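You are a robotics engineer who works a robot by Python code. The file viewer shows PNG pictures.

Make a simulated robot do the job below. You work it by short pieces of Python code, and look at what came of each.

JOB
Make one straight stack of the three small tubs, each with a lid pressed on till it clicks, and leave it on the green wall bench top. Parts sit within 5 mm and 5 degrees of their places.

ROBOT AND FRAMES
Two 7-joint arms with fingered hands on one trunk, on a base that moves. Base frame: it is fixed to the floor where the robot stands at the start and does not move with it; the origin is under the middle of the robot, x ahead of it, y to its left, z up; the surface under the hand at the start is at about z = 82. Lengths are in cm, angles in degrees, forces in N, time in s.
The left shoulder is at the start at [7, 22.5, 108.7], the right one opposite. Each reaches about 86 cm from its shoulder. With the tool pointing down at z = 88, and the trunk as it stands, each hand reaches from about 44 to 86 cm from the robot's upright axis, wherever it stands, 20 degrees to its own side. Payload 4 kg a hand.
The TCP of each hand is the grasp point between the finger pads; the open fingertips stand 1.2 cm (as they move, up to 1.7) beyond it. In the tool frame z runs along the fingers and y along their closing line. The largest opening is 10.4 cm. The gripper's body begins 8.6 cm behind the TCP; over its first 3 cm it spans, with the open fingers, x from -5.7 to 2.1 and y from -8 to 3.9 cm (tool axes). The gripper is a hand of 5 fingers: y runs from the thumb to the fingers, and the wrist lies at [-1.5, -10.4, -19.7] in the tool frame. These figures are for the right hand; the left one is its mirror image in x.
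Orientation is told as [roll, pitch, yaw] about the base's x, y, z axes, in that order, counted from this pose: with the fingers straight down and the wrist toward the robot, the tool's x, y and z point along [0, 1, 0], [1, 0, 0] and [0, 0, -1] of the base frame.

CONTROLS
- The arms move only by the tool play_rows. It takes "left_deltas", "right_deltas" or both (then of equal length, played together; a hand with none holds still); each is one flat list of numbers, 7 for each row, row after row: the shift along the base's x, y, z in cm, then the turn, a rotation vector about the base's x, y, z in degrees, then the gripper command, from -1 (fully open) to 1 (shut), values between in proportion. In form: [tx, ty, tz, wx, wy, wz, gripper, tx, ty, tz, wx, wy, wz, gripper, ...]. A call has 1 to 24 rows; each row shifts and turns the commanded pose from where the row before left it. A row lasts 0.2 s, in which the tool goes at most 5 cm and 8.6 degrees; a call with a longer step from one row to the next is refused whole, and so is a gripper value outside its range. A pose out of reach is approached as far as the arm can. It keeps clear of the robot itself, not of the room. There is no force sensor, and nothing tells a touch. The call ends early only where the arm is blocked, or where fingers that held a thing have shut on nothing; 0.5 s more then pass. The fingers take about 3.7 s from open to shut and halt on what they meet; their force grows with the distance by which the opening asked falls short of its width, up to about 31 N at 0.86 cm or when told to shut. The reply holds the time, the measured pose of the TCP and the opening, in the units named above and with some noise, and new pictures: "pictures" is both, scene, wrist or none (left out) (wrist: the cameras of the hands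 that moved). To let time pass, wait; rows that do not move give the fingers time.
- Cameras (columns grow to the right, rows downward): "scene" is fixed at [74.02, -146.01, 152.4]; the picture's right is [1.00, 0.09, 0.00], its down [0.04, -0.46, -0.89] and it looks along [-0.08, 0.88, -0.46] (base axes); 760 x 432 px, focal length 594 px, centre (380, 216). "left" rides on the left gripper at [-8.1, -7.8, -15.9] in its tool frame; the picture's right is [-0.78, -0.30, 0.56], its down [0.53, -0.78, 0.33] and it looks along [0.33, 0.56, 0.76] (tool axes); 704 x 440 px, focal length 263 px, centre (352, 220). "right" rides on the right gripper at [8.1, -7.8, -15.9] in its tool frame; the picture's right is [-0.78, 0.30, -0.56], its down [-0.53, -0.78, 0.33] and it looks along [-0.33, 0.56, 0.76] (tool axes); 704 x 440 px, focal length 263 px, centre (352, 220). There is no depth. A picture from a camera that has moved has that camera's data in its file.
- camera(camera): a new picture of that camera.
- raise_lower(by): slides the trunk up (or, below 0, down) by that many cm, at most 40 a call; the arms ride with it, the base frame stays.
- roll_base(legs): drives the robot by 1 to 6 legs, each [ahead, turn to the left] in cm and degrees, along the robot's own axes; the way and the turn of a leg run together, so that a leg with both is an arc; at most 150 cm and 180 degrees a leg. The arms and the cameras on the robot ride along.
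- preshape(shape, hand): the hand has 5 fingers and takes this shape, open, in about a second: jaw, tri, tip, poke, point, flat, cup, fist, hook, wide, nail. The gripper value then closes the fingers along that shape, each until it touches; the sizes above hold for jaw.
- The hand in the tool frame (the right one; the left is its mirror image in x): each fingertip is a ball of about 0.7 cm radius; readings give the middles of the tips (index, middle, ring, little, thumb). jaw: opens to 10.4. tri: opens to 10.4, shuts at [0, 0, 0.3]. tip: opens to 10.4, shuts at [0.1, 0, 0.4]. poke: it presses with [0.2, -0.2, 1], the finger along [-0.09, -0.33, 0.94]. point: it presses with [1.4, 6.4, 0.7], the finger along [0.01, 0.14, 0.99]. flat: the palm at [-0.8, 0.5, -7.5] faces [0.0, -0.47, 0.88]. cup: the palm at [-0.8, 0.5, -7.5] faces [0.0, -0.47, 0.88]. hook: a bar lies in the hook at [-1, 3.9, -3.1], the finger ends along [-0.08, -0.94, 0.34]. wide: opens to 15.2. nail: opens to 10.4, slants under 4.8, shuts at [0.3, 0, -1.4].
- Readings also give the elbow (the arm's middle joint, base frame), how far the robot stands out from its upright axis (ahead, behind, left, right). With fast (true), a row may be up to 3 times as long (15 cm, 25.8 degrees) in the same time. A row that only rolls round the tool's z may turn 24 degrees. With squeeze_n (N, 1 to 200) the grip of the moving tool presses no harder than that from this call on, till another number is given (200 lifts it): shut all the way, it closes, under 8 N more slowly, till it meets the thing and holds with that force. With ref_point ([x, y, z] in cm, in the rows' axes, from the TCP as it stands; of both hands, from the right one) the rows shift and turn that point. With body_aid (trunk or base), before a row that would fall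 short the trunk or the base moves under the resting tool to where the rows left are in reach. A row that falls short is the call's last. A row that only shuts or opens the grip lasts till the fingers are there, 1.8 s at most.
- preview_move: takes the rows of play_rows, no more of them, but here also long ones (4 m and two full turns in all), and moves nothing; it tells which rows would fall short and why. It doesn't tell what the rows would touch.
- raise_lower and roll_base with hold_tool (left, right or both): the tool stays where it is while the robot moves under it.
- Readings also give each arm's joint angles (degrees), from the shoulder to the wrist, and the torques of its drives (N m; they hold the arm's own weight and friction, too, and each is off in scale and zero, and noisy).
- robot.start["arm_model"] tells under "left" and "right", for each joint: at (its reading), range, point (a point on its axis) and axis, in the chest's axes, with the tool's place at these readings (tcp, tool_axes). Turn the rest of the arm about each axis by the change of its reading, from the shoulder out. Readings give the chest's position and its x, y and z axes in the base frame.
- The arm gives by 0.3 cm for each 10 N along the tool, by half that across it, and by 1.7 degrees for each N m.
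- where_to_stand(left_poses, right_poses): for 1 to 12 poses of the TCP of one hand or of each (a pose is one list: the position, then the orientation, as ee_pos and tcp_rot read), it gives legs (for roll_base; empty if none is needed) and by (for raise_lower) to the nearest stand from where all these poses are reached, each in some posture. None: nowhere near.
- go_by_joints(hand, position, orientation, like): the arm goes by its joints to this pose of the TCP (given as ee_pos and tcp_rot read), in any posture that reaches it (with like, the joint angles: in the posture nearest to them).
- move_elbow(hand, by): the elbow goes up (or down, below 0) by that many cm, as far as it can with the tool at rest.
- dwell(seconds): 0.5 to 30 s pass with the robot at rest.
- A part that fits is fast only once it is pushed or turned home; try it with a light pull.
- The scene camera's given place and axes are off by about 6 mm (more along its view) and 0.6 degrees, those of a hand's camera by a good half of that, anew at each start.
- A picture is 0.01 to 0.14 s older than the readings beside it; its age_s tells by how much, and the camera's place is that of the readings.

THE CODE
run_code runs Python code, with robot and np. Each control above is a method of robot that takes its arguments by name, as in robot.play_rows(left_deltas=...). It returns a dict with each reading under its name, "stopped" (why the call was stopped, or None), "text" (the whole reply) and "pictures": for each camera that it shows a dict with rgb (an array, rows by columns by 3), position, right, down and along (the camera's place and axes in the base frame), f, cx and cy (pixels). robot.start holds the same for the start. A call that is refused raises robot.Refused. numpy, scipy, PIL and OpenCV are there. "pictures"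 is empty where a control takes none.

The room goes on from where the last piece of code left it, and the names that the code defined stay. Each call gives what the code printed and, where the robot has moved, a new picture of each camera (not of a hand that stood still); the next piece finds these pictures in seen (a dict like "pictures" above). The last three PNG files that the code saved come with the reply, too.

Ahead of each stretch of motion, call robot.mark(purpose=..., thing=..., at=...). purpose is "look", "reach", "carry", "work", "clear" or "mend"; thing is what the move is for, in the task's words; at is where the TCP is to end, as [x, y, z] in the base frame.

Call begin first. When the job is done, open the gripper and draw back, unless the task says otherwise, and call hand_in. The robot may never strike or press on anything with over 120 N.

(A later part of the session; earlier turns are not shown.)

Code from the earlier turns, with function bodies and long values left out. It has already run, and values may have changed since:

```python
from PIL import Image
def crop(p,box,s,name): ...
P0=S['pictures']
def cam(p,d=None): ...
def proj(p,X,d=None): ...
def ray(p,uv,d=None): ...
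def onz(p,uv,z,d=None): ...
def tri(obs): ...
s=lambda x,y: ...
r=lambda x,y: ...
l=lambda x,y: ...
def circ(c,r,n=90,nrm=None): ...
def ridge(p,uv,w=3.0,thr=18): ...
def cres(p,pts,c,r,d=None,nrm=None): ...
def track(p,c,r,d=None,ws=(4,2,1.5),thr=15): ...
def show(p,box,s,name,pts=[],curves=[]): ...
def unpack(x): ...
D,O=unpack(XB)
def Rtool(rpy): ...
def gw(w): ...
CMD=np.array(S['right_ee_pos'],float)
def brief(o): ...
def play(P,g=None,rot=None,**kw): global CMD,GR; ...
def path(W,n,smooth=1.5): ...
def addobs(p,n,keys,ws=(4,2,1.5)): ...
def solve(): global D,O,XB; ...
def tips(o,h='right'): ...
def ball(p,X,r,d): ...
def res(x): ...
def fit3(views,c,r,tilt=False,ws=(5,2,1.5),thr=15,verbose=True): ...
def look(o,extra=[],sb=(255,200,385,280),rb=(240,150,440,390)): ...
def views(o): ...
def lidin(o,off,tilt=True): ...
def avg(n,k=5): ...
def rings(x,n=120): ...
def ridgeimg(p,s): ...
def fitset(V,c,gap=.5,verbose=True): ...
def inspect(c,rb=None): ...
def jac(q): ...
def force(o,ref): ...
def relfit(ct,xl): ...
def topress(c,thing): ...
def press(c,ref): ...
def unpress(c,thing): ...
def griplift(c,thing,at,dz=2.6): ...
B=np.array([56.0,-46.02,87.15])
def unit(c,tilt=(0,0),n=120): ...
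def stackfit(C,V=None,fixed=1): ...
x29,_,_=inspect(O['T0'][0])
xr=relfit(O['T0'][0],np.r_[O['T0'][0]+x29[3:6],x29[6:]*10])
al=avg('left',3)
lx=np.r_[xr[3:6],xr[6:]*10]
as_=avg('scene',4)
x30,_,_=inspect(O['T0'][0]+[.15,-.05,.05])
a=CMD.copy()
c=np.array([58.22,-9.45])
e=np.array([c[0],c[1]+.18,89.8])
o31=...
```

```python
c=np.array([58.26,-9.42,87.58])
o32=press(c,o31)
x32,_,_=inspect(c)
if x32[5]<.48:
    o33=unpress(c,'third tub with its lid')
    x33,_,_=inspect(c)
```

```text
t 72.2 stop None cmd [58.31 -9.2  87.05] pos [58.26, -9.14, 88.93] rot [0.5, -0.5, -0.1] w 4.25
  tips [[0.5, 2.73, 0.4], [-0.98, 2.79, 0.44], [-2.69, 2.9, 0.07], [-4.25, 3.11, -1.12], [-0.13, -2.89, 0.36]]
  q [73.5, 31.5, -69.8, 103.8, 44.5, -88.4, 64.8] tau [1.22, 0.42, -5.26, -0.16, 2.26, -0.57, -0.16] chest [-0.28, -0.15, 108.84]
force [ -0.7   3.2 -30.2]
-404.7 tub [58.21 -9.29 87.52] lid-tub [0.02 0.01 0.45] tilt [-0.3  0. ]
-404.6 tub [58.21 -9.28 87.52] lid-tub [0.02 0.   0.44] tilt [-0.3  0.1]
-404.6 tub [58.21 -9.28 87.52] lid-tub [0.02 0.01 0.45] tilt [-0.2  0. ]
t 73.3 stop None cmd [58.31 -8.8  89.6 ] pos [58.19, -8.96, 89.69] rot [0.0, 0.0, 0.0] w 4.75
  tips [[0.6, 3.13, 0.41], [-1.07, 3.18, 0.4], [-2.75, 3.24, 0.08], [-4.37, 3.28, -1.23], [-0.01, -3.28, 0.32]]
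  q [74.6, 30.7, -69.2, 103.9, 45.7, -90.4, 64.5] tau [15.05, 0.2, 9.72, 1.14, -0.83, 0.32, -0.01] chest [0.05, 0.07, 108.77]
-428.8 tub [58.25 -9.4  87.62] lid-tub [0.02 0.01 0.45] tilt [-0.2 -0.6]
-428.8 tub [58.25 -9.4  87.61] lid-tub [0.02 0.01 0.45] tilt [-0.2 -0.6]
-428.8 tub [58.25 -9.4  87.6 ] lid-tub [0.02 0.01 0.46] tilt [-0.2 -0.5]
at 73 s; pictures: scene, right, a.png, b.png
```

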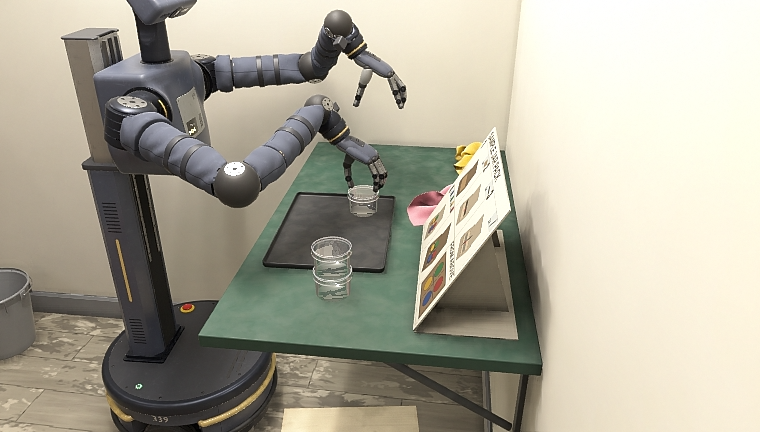

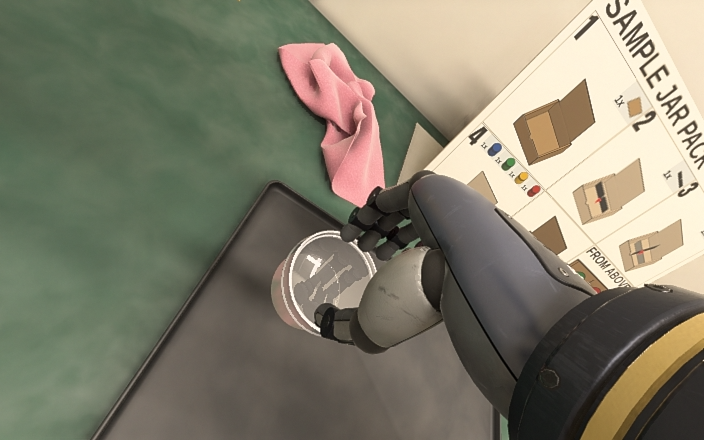

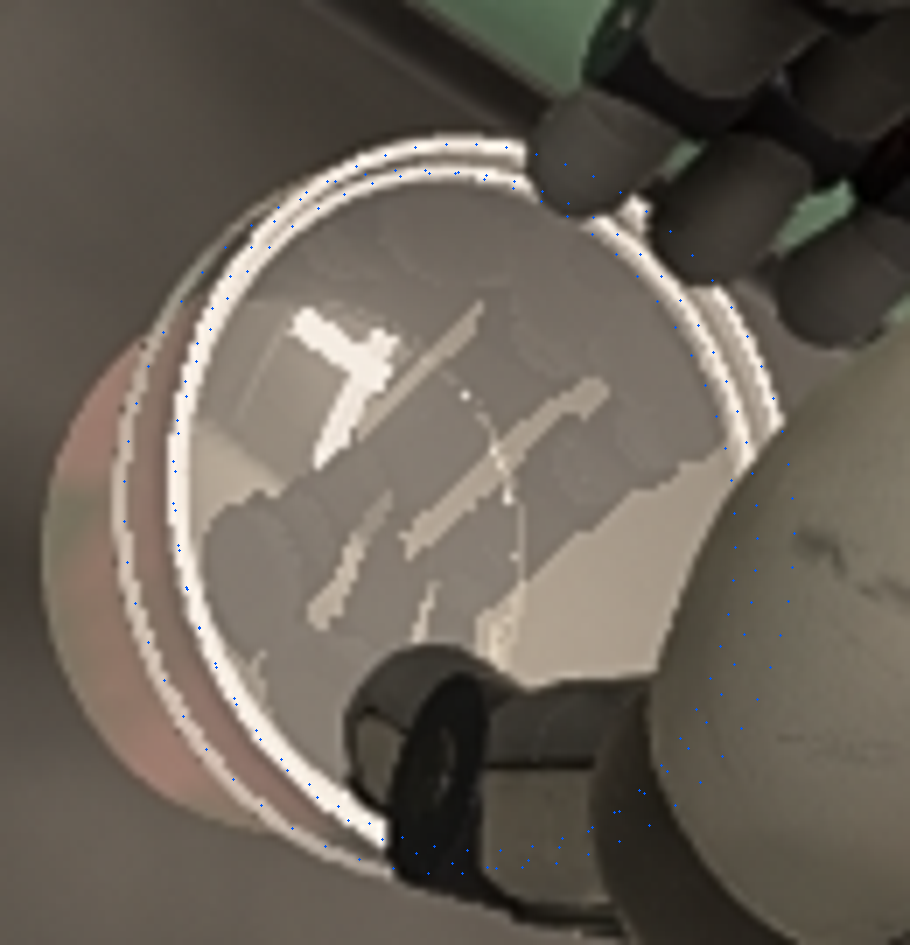

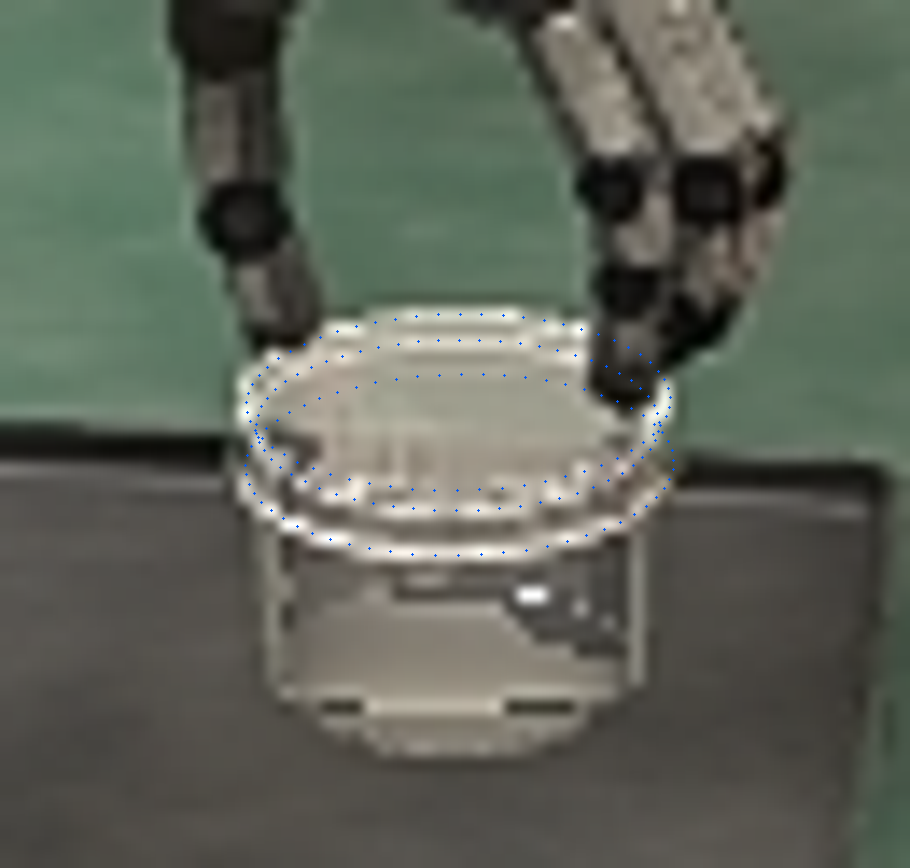

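```python
o34,x34=griplift([58.26,-9.35],'third tub with its lid',[56.1,-45.3,98.2])
```

```text
t 76.5 stop None cmd [58.26 -8.69 87.7 ] pos [58.27, -8.61, 87.79] rot [0.0, 0.0, 0.0] w 7.29
  tips [[0.6, 4.27, 0.38], [-1.07, 4.63, 0.42], [-2.75, 4.12, -0.01], [-4.18, 3.82, -1.14], [0.11, -4.52, 0.28]]
  q [72.7, 30.6, -70.2, 103.8, 43.6, -88.9, 65.2] tau [14.84, 0.65, 9.84, 1.6, -0.88, 0.42, 0.02] chest [0.05, 0.05, 108.78]
t 77.7 stop None cmd [58.26 -8.69 90.3 ] pos [58.08, -8.65, 90.44] rot [0.0, 0.0, 0.0] w 7.28
  tips [[0.6, 4.27, 0.38], [-1.07, 4.63, 0.42], [-2.75, 4.12, -0.01], [-4.18, 3.82, -1.14], [0.12, -4.56, 0.32]]
  q [74.9, 30.3, -68.4, 104.1, 45.9, -91.5, 64.3] tau [15.17, 0.83, 9.82, 1.49, -0.81, 0.35, 0.05] chest [0.05, 0.05, 108.78]
-422.1 tub [58.11 -9.36 90.18] lid-tub [0.01 0.02 0.44] tilt [0.9 0.3]
-422.1 tub [58.1  -9.35 90.2 ] lid-tub [0.02 0.01 0.42] tilt [0.8 0.3]
-422.1 tub [58.11 -9.36 90.18] lid-tub [0.   0.02 0.44] tilt [0.9 0.3]
tub-TCP [ 0.03 -0.71 -0.26]
at 78 s; pictures: scene, right, a.png, b.png
```

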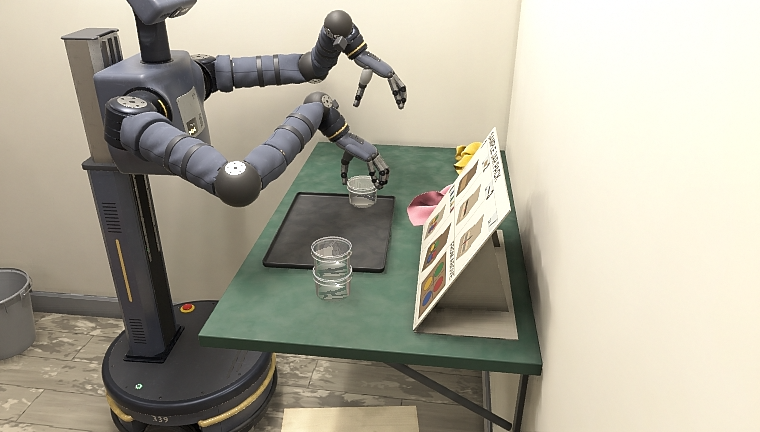

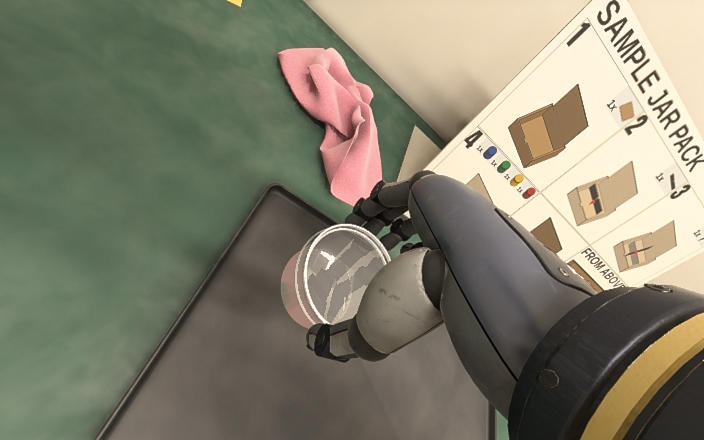

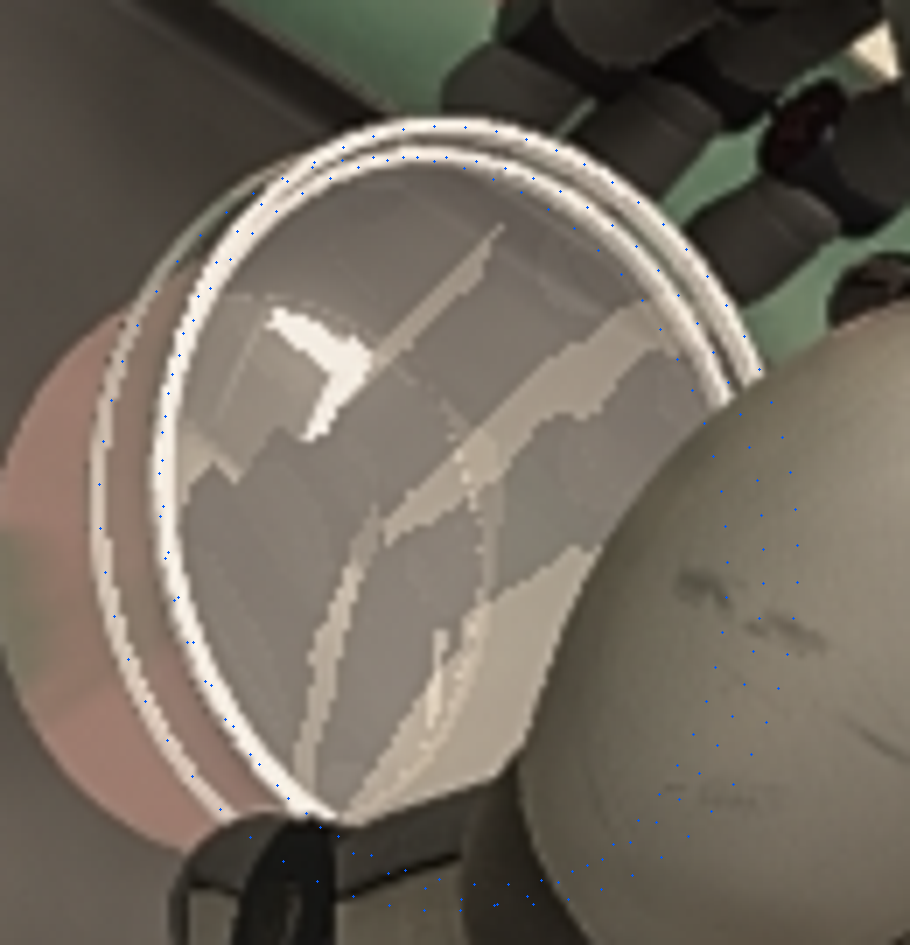

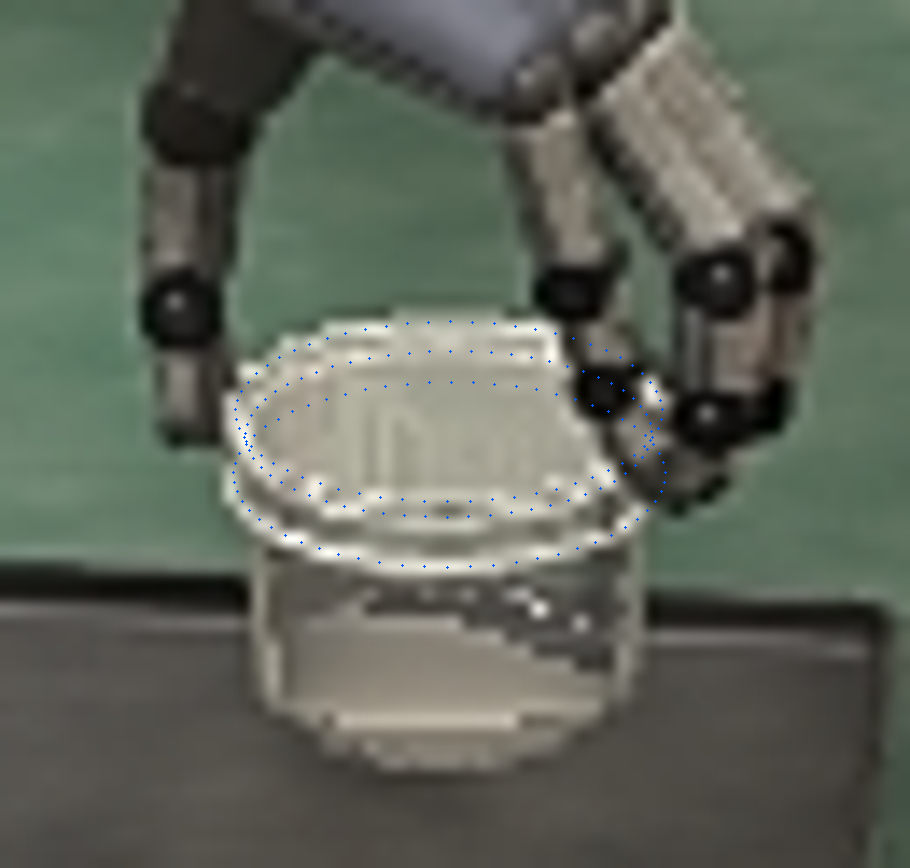

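```python
o35=play(path([[57.0,-30,100.7],[56.1,-45.32,100.9],[56.1,-45.32,98.85]],15,smooth=1.0))
x35,ar,as_=inspect(np.array(o35['right_ee_pos'])+[.0,-.75,-.15])
cs=stackfit([B,B+[0,.03,5.42],x35[:3]])
```

```text
t 81.3 stop None cmd [ 56.1  -45.32  98.85] pos [56.15, -45.43, 98.97] rot [0.0, -0.1, 0.0] w 7.29
  tips [[0.6, 4.27, 0.38], [-1.07, 4.63, 0.42], [-2.75, 4.12, -0.01], [-4.12, 3.69, -1.11], [0.0, -4.6, 0.29]]
  q [74.3, 73.6, -52.1, 93.4, 75.9, -77.5, 16.6] tau [9.87, 4.46, 10.17, 0.87, -0.22, 1.01, 0.06] chest [0.1, 0.05, 108.59]
-454.7 tub [ 55.95 -46.21  98.72] lid-tub [-0.01  0.05  0.48] tilt [1.1 0.5]
-454.7 tub [ 55.95 -46.21  98.71] lid-tub [-0.02  0.04  0.48] tilt [1.1 0.5]
-454.7 tub [ 55.95 -46.21  98.72] lid-tub [-0.01  0.04  0.48] tilt [1.1 0.5]
-1452.0 camshift [ 0.08 -0.13 -0.14] rel [[0.0, 0.06, 5.42], [-0.05, -0.09, 11.56]]
-1452.0 camshift [ 0.08 -0.13 -0.14] rel [[0.0, 0.07, 5.42], [-0.06, -0.09, 11.56]]
at 81 s; pictures: scene, right, a.png, b.png
```

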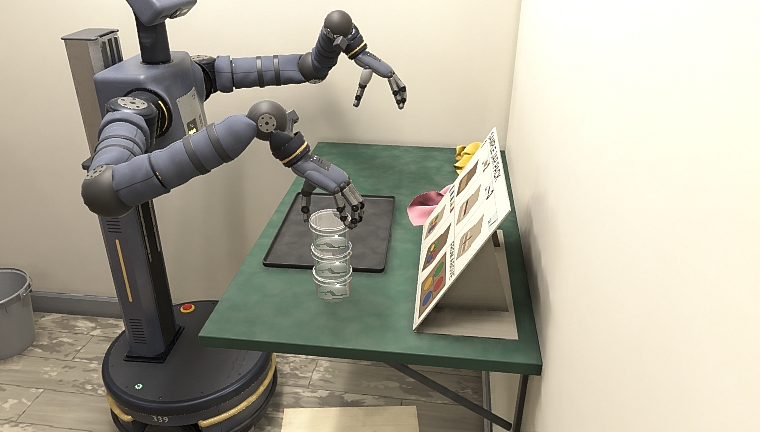

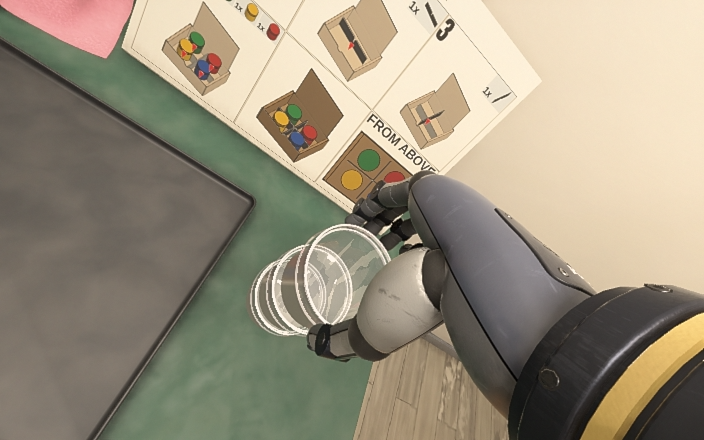

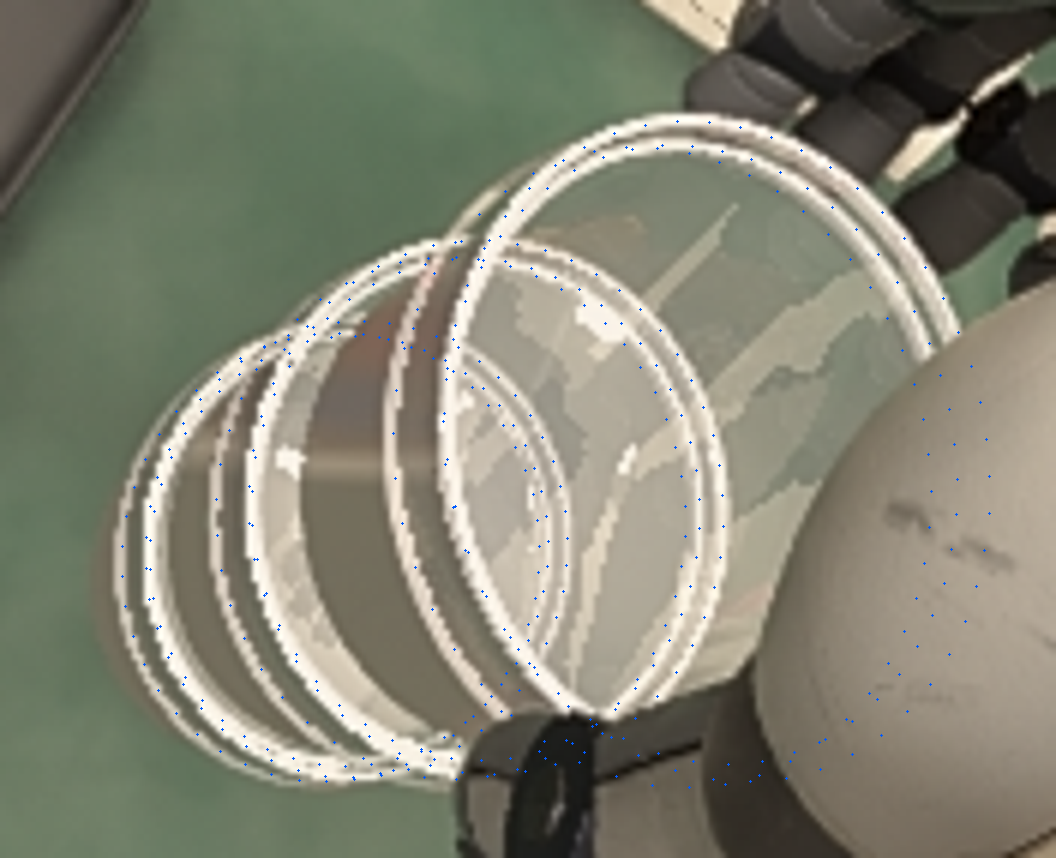

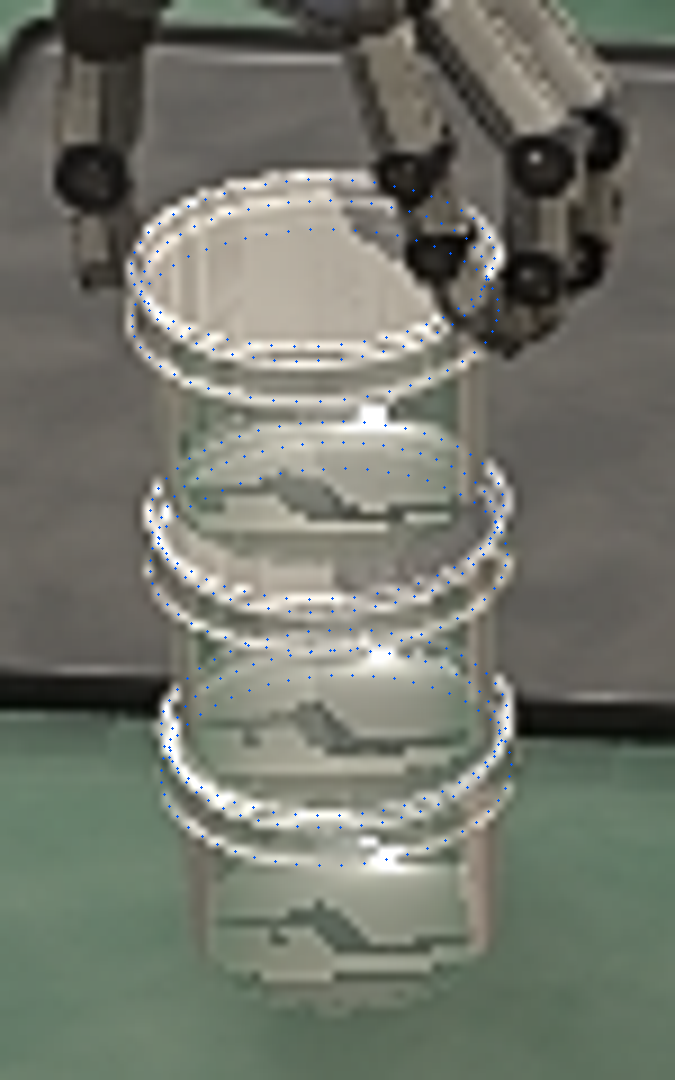

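```python
o36=play([CMD+[.05,.03,-.22],CMD+[.07,.04,-.55],CMD+[.07,.04,-.83]],pictures='none')
cs=stackfit([B,B+[0,.03,5.42],B+[0,0,10.85]])
```

```text
t 82.2 stop None cmd [ 56.17 -45.28  98.02] pos [56.1, -45.29, 98.22] rot [0.0, -0.1, 0.0] w 7.28
  tips [[0.6, 4.27, 0.38], [-1.07, 4.63, 0.42], [-2.75, 4.12, -0.01], [-4.12, 3.69, -1.11], [0.0, -4.6, 0.29]]
  q [73.1, 73.9, -52.4, 94.0, 75.7, -76.2, 17.1] tau [9.65, 4.59, 9.41, 0.86, -0.18, 0.7, 0.04] chest [0.09, 0.06, 108.59]
-1464.7 camshift [ 0.15 -0.04 -0.22] rel [[-0.02, 0.02, 5.41], [0.05, 0.01, 10.81]]
-1464.7 camshift [ 0.15 -0.04 -0.22] rel [[-0.02, 0.02, 5.41], [0.05, 0.01, 10.81]]
at 82 s; pictures: scene, right, a.png, b.png
```

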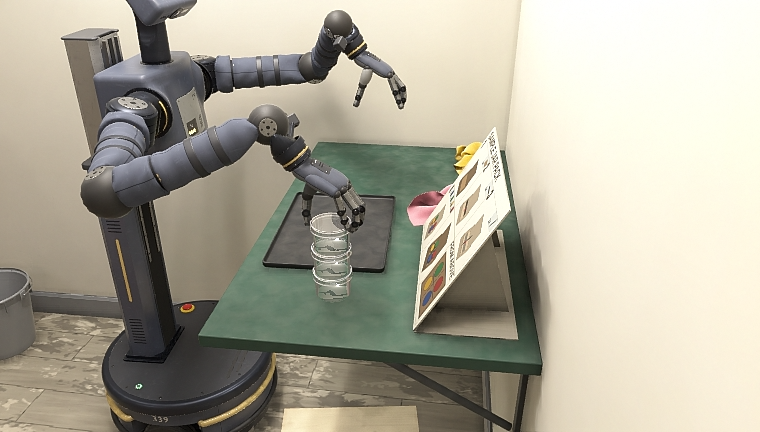

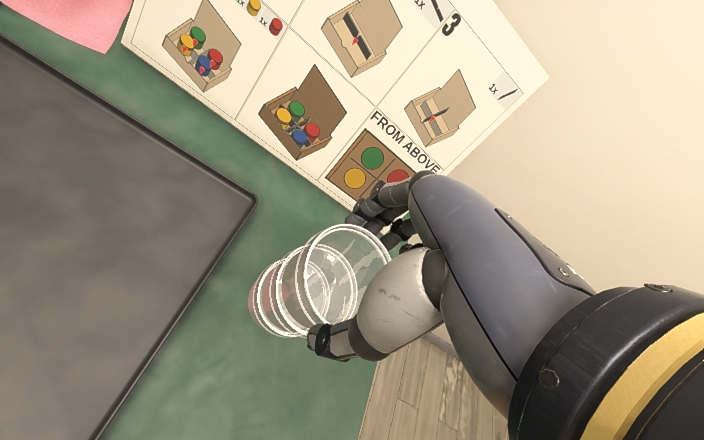

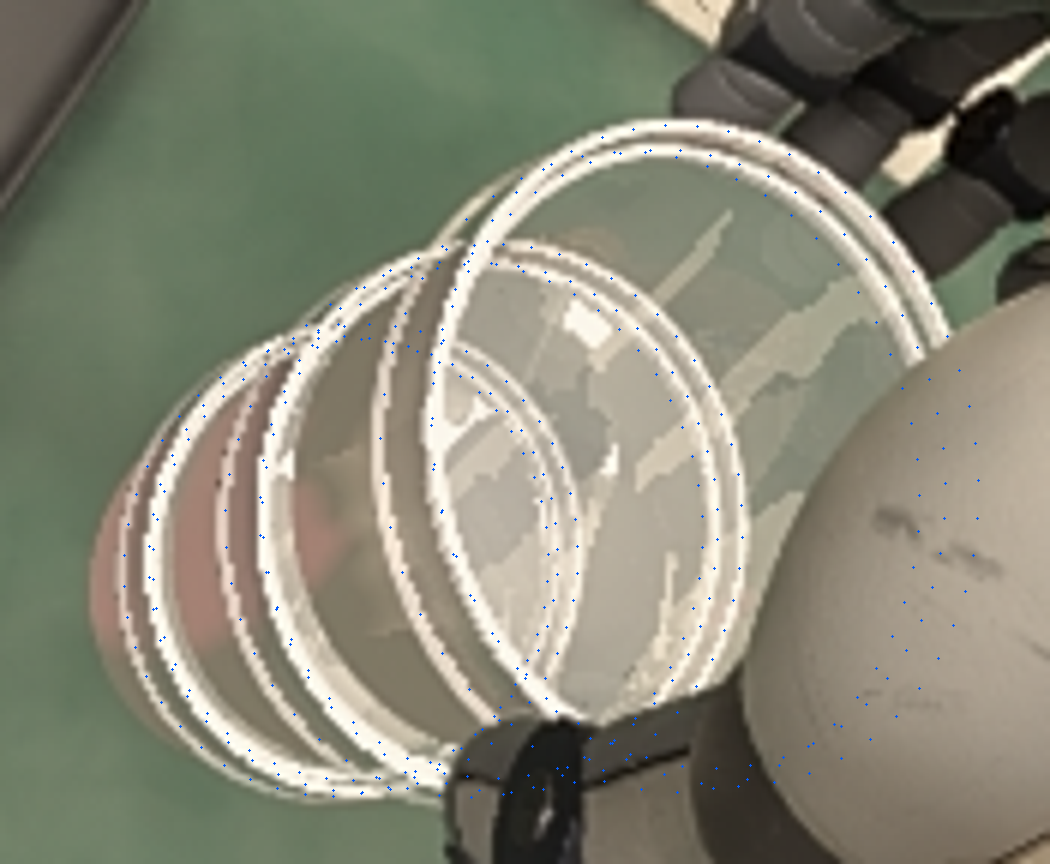

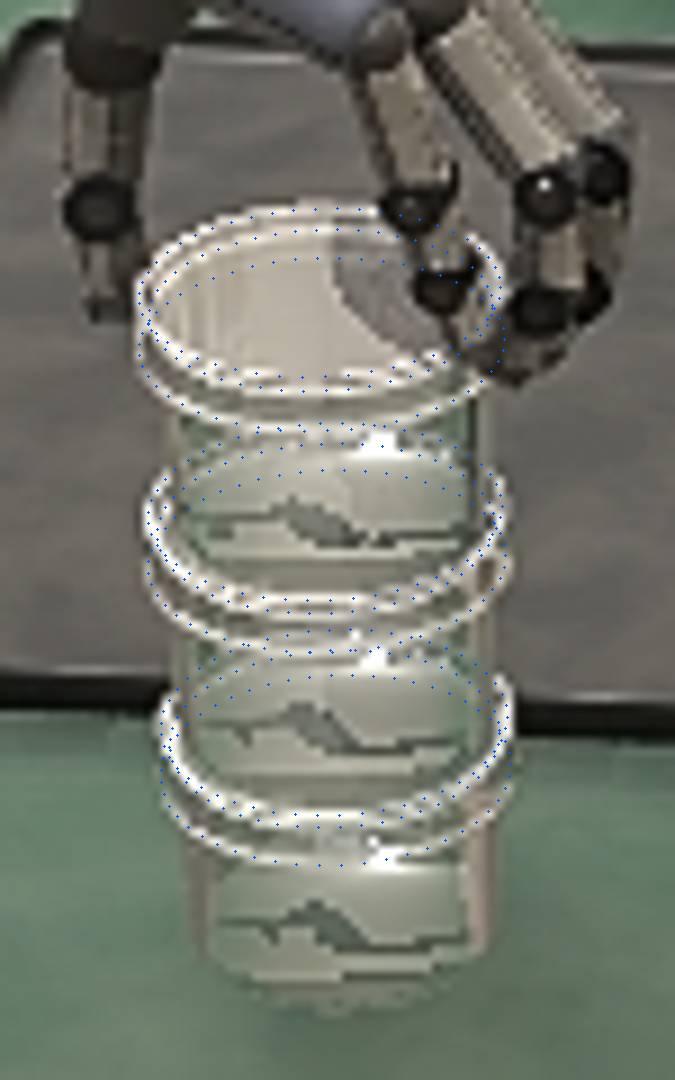

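```python
a=CMD.copy();e=np.array([52,-45.3,110.])
robot.mark(purpose='clear',thing='stack of three tubs',at=e.tolist())
P=np.vstack([a,path([a+[0,0,5.5],e],7,smooth=1.0)])
o37=play(P,g=[gw(9.2),gw(9.7)]+[-1]*6)
cs=stackfit([B,B+[0,.03,5.42],B+[0,0,10.82]])
s0=P0['scene']['rgb'];s1=o37['pictures']['scene']['rgb']
Image.fromarray(np.hstack([s0[120:345,240:530],s1[120:345,240:530]])).resize((1450,562),Image.BICUBIC).save('c.png')
```

```text
t 85.0 stop None cmd [ 52.  -45.3 110. ] pos [51.95, -45.36, 110.16] rot [0.0, -0.1, -0.1] w 9.84
  tips [[0.64, 5.88, 0.33], [-1.2, 5.95, 0.32], [-2.79, 6.04, -0.03], [-4.36, 5.44, -1.75], [-0.02, -5.91, 0.17]]
  q [88.7, 71.8, -48.3, 92.4, 79.0, -95.2, 15.9] tau [9.75, -0.14, 8.34, 0.3, -0.19, 0.81, 0.0] chest [0.08, 0.06, 108.64]
-1590.2 camshift [-0.01 -0.06 -0.  ] rel [[-0.01, 0.05, 5.41], [0.06, 0.07, 10.81]]
-1590.2 camshift [-0.   -0.07 -0.01] rel [[-0.01, 0.04, 5.41], [0.06, 0.07, 10.81]]
at 85 s; pictures: scene, right, a.png, b.png, c.png
```

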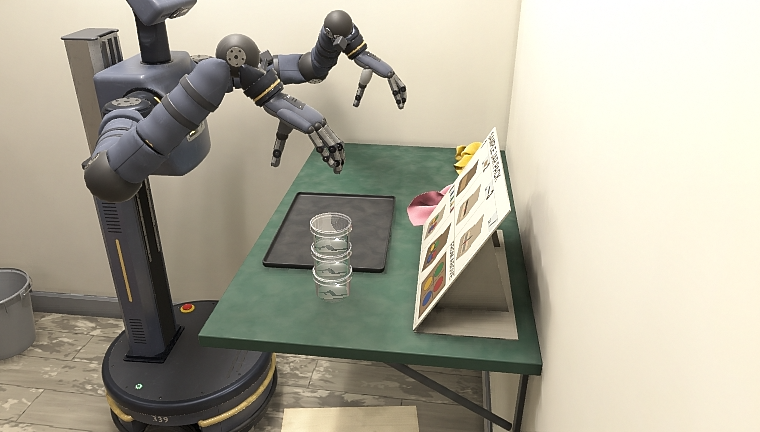

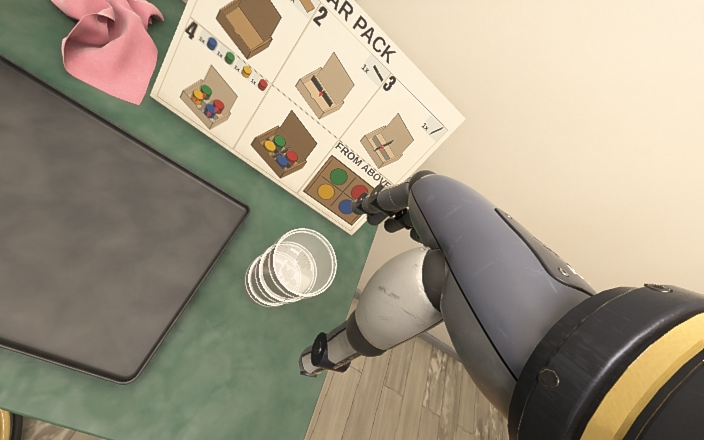

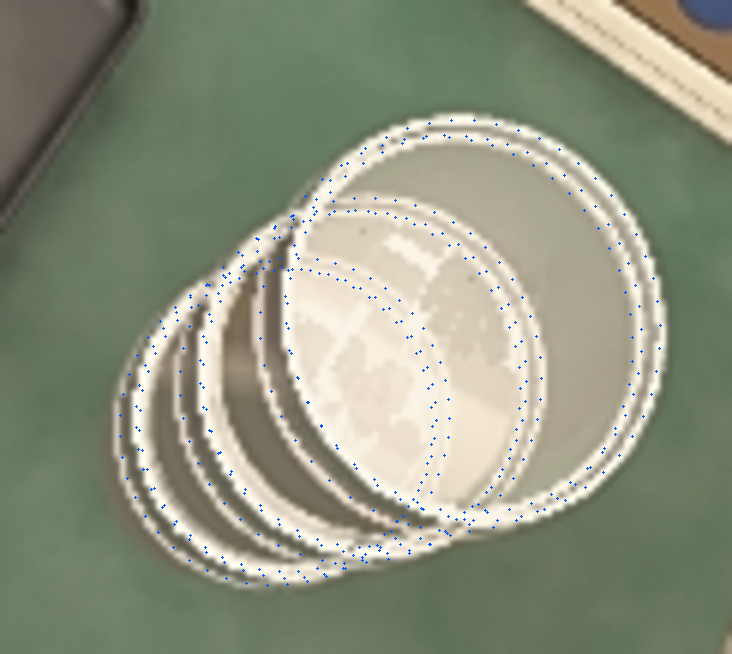

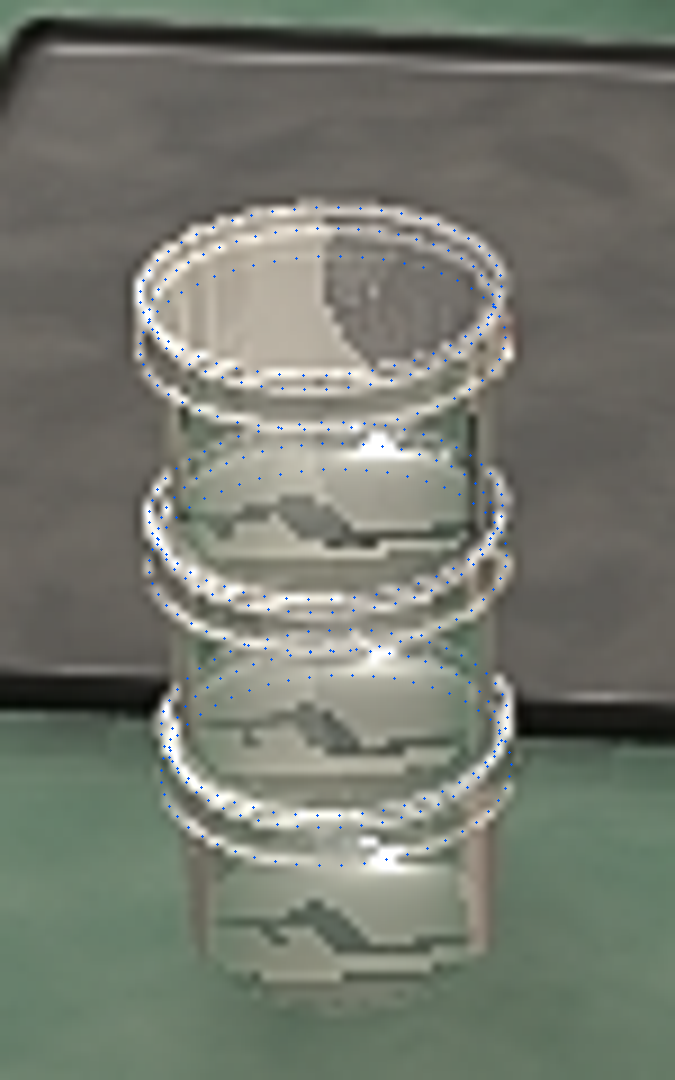

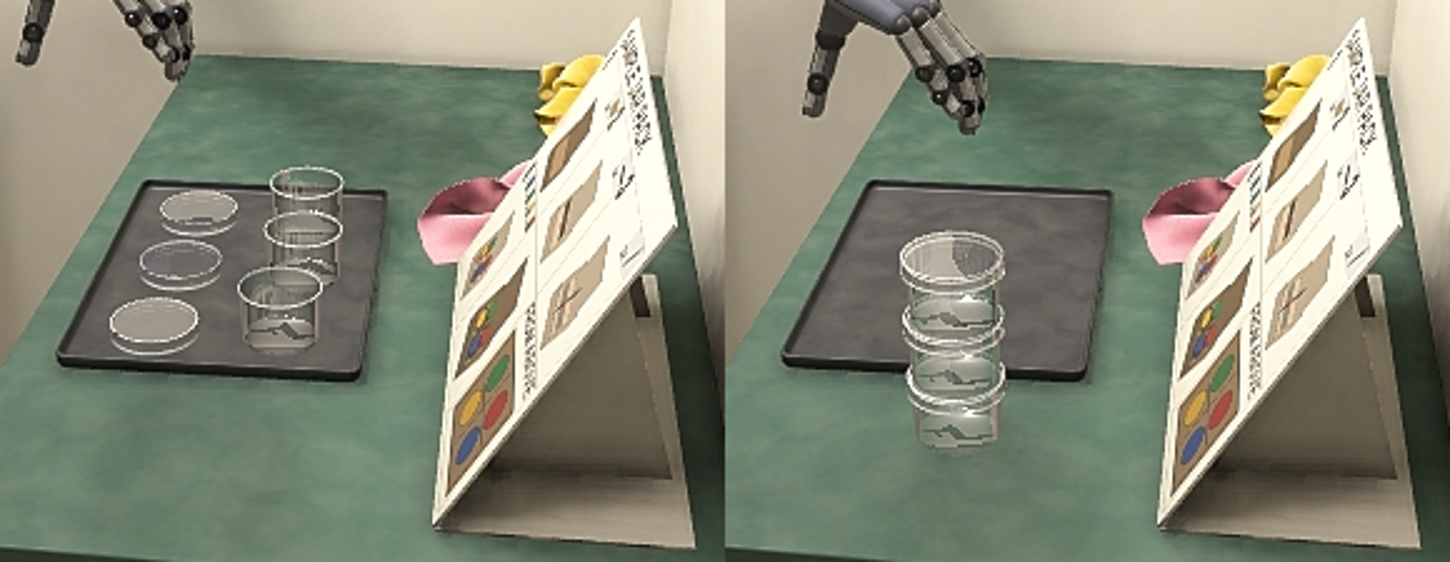

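Request:
hand_in()

```text
Handed in.
```

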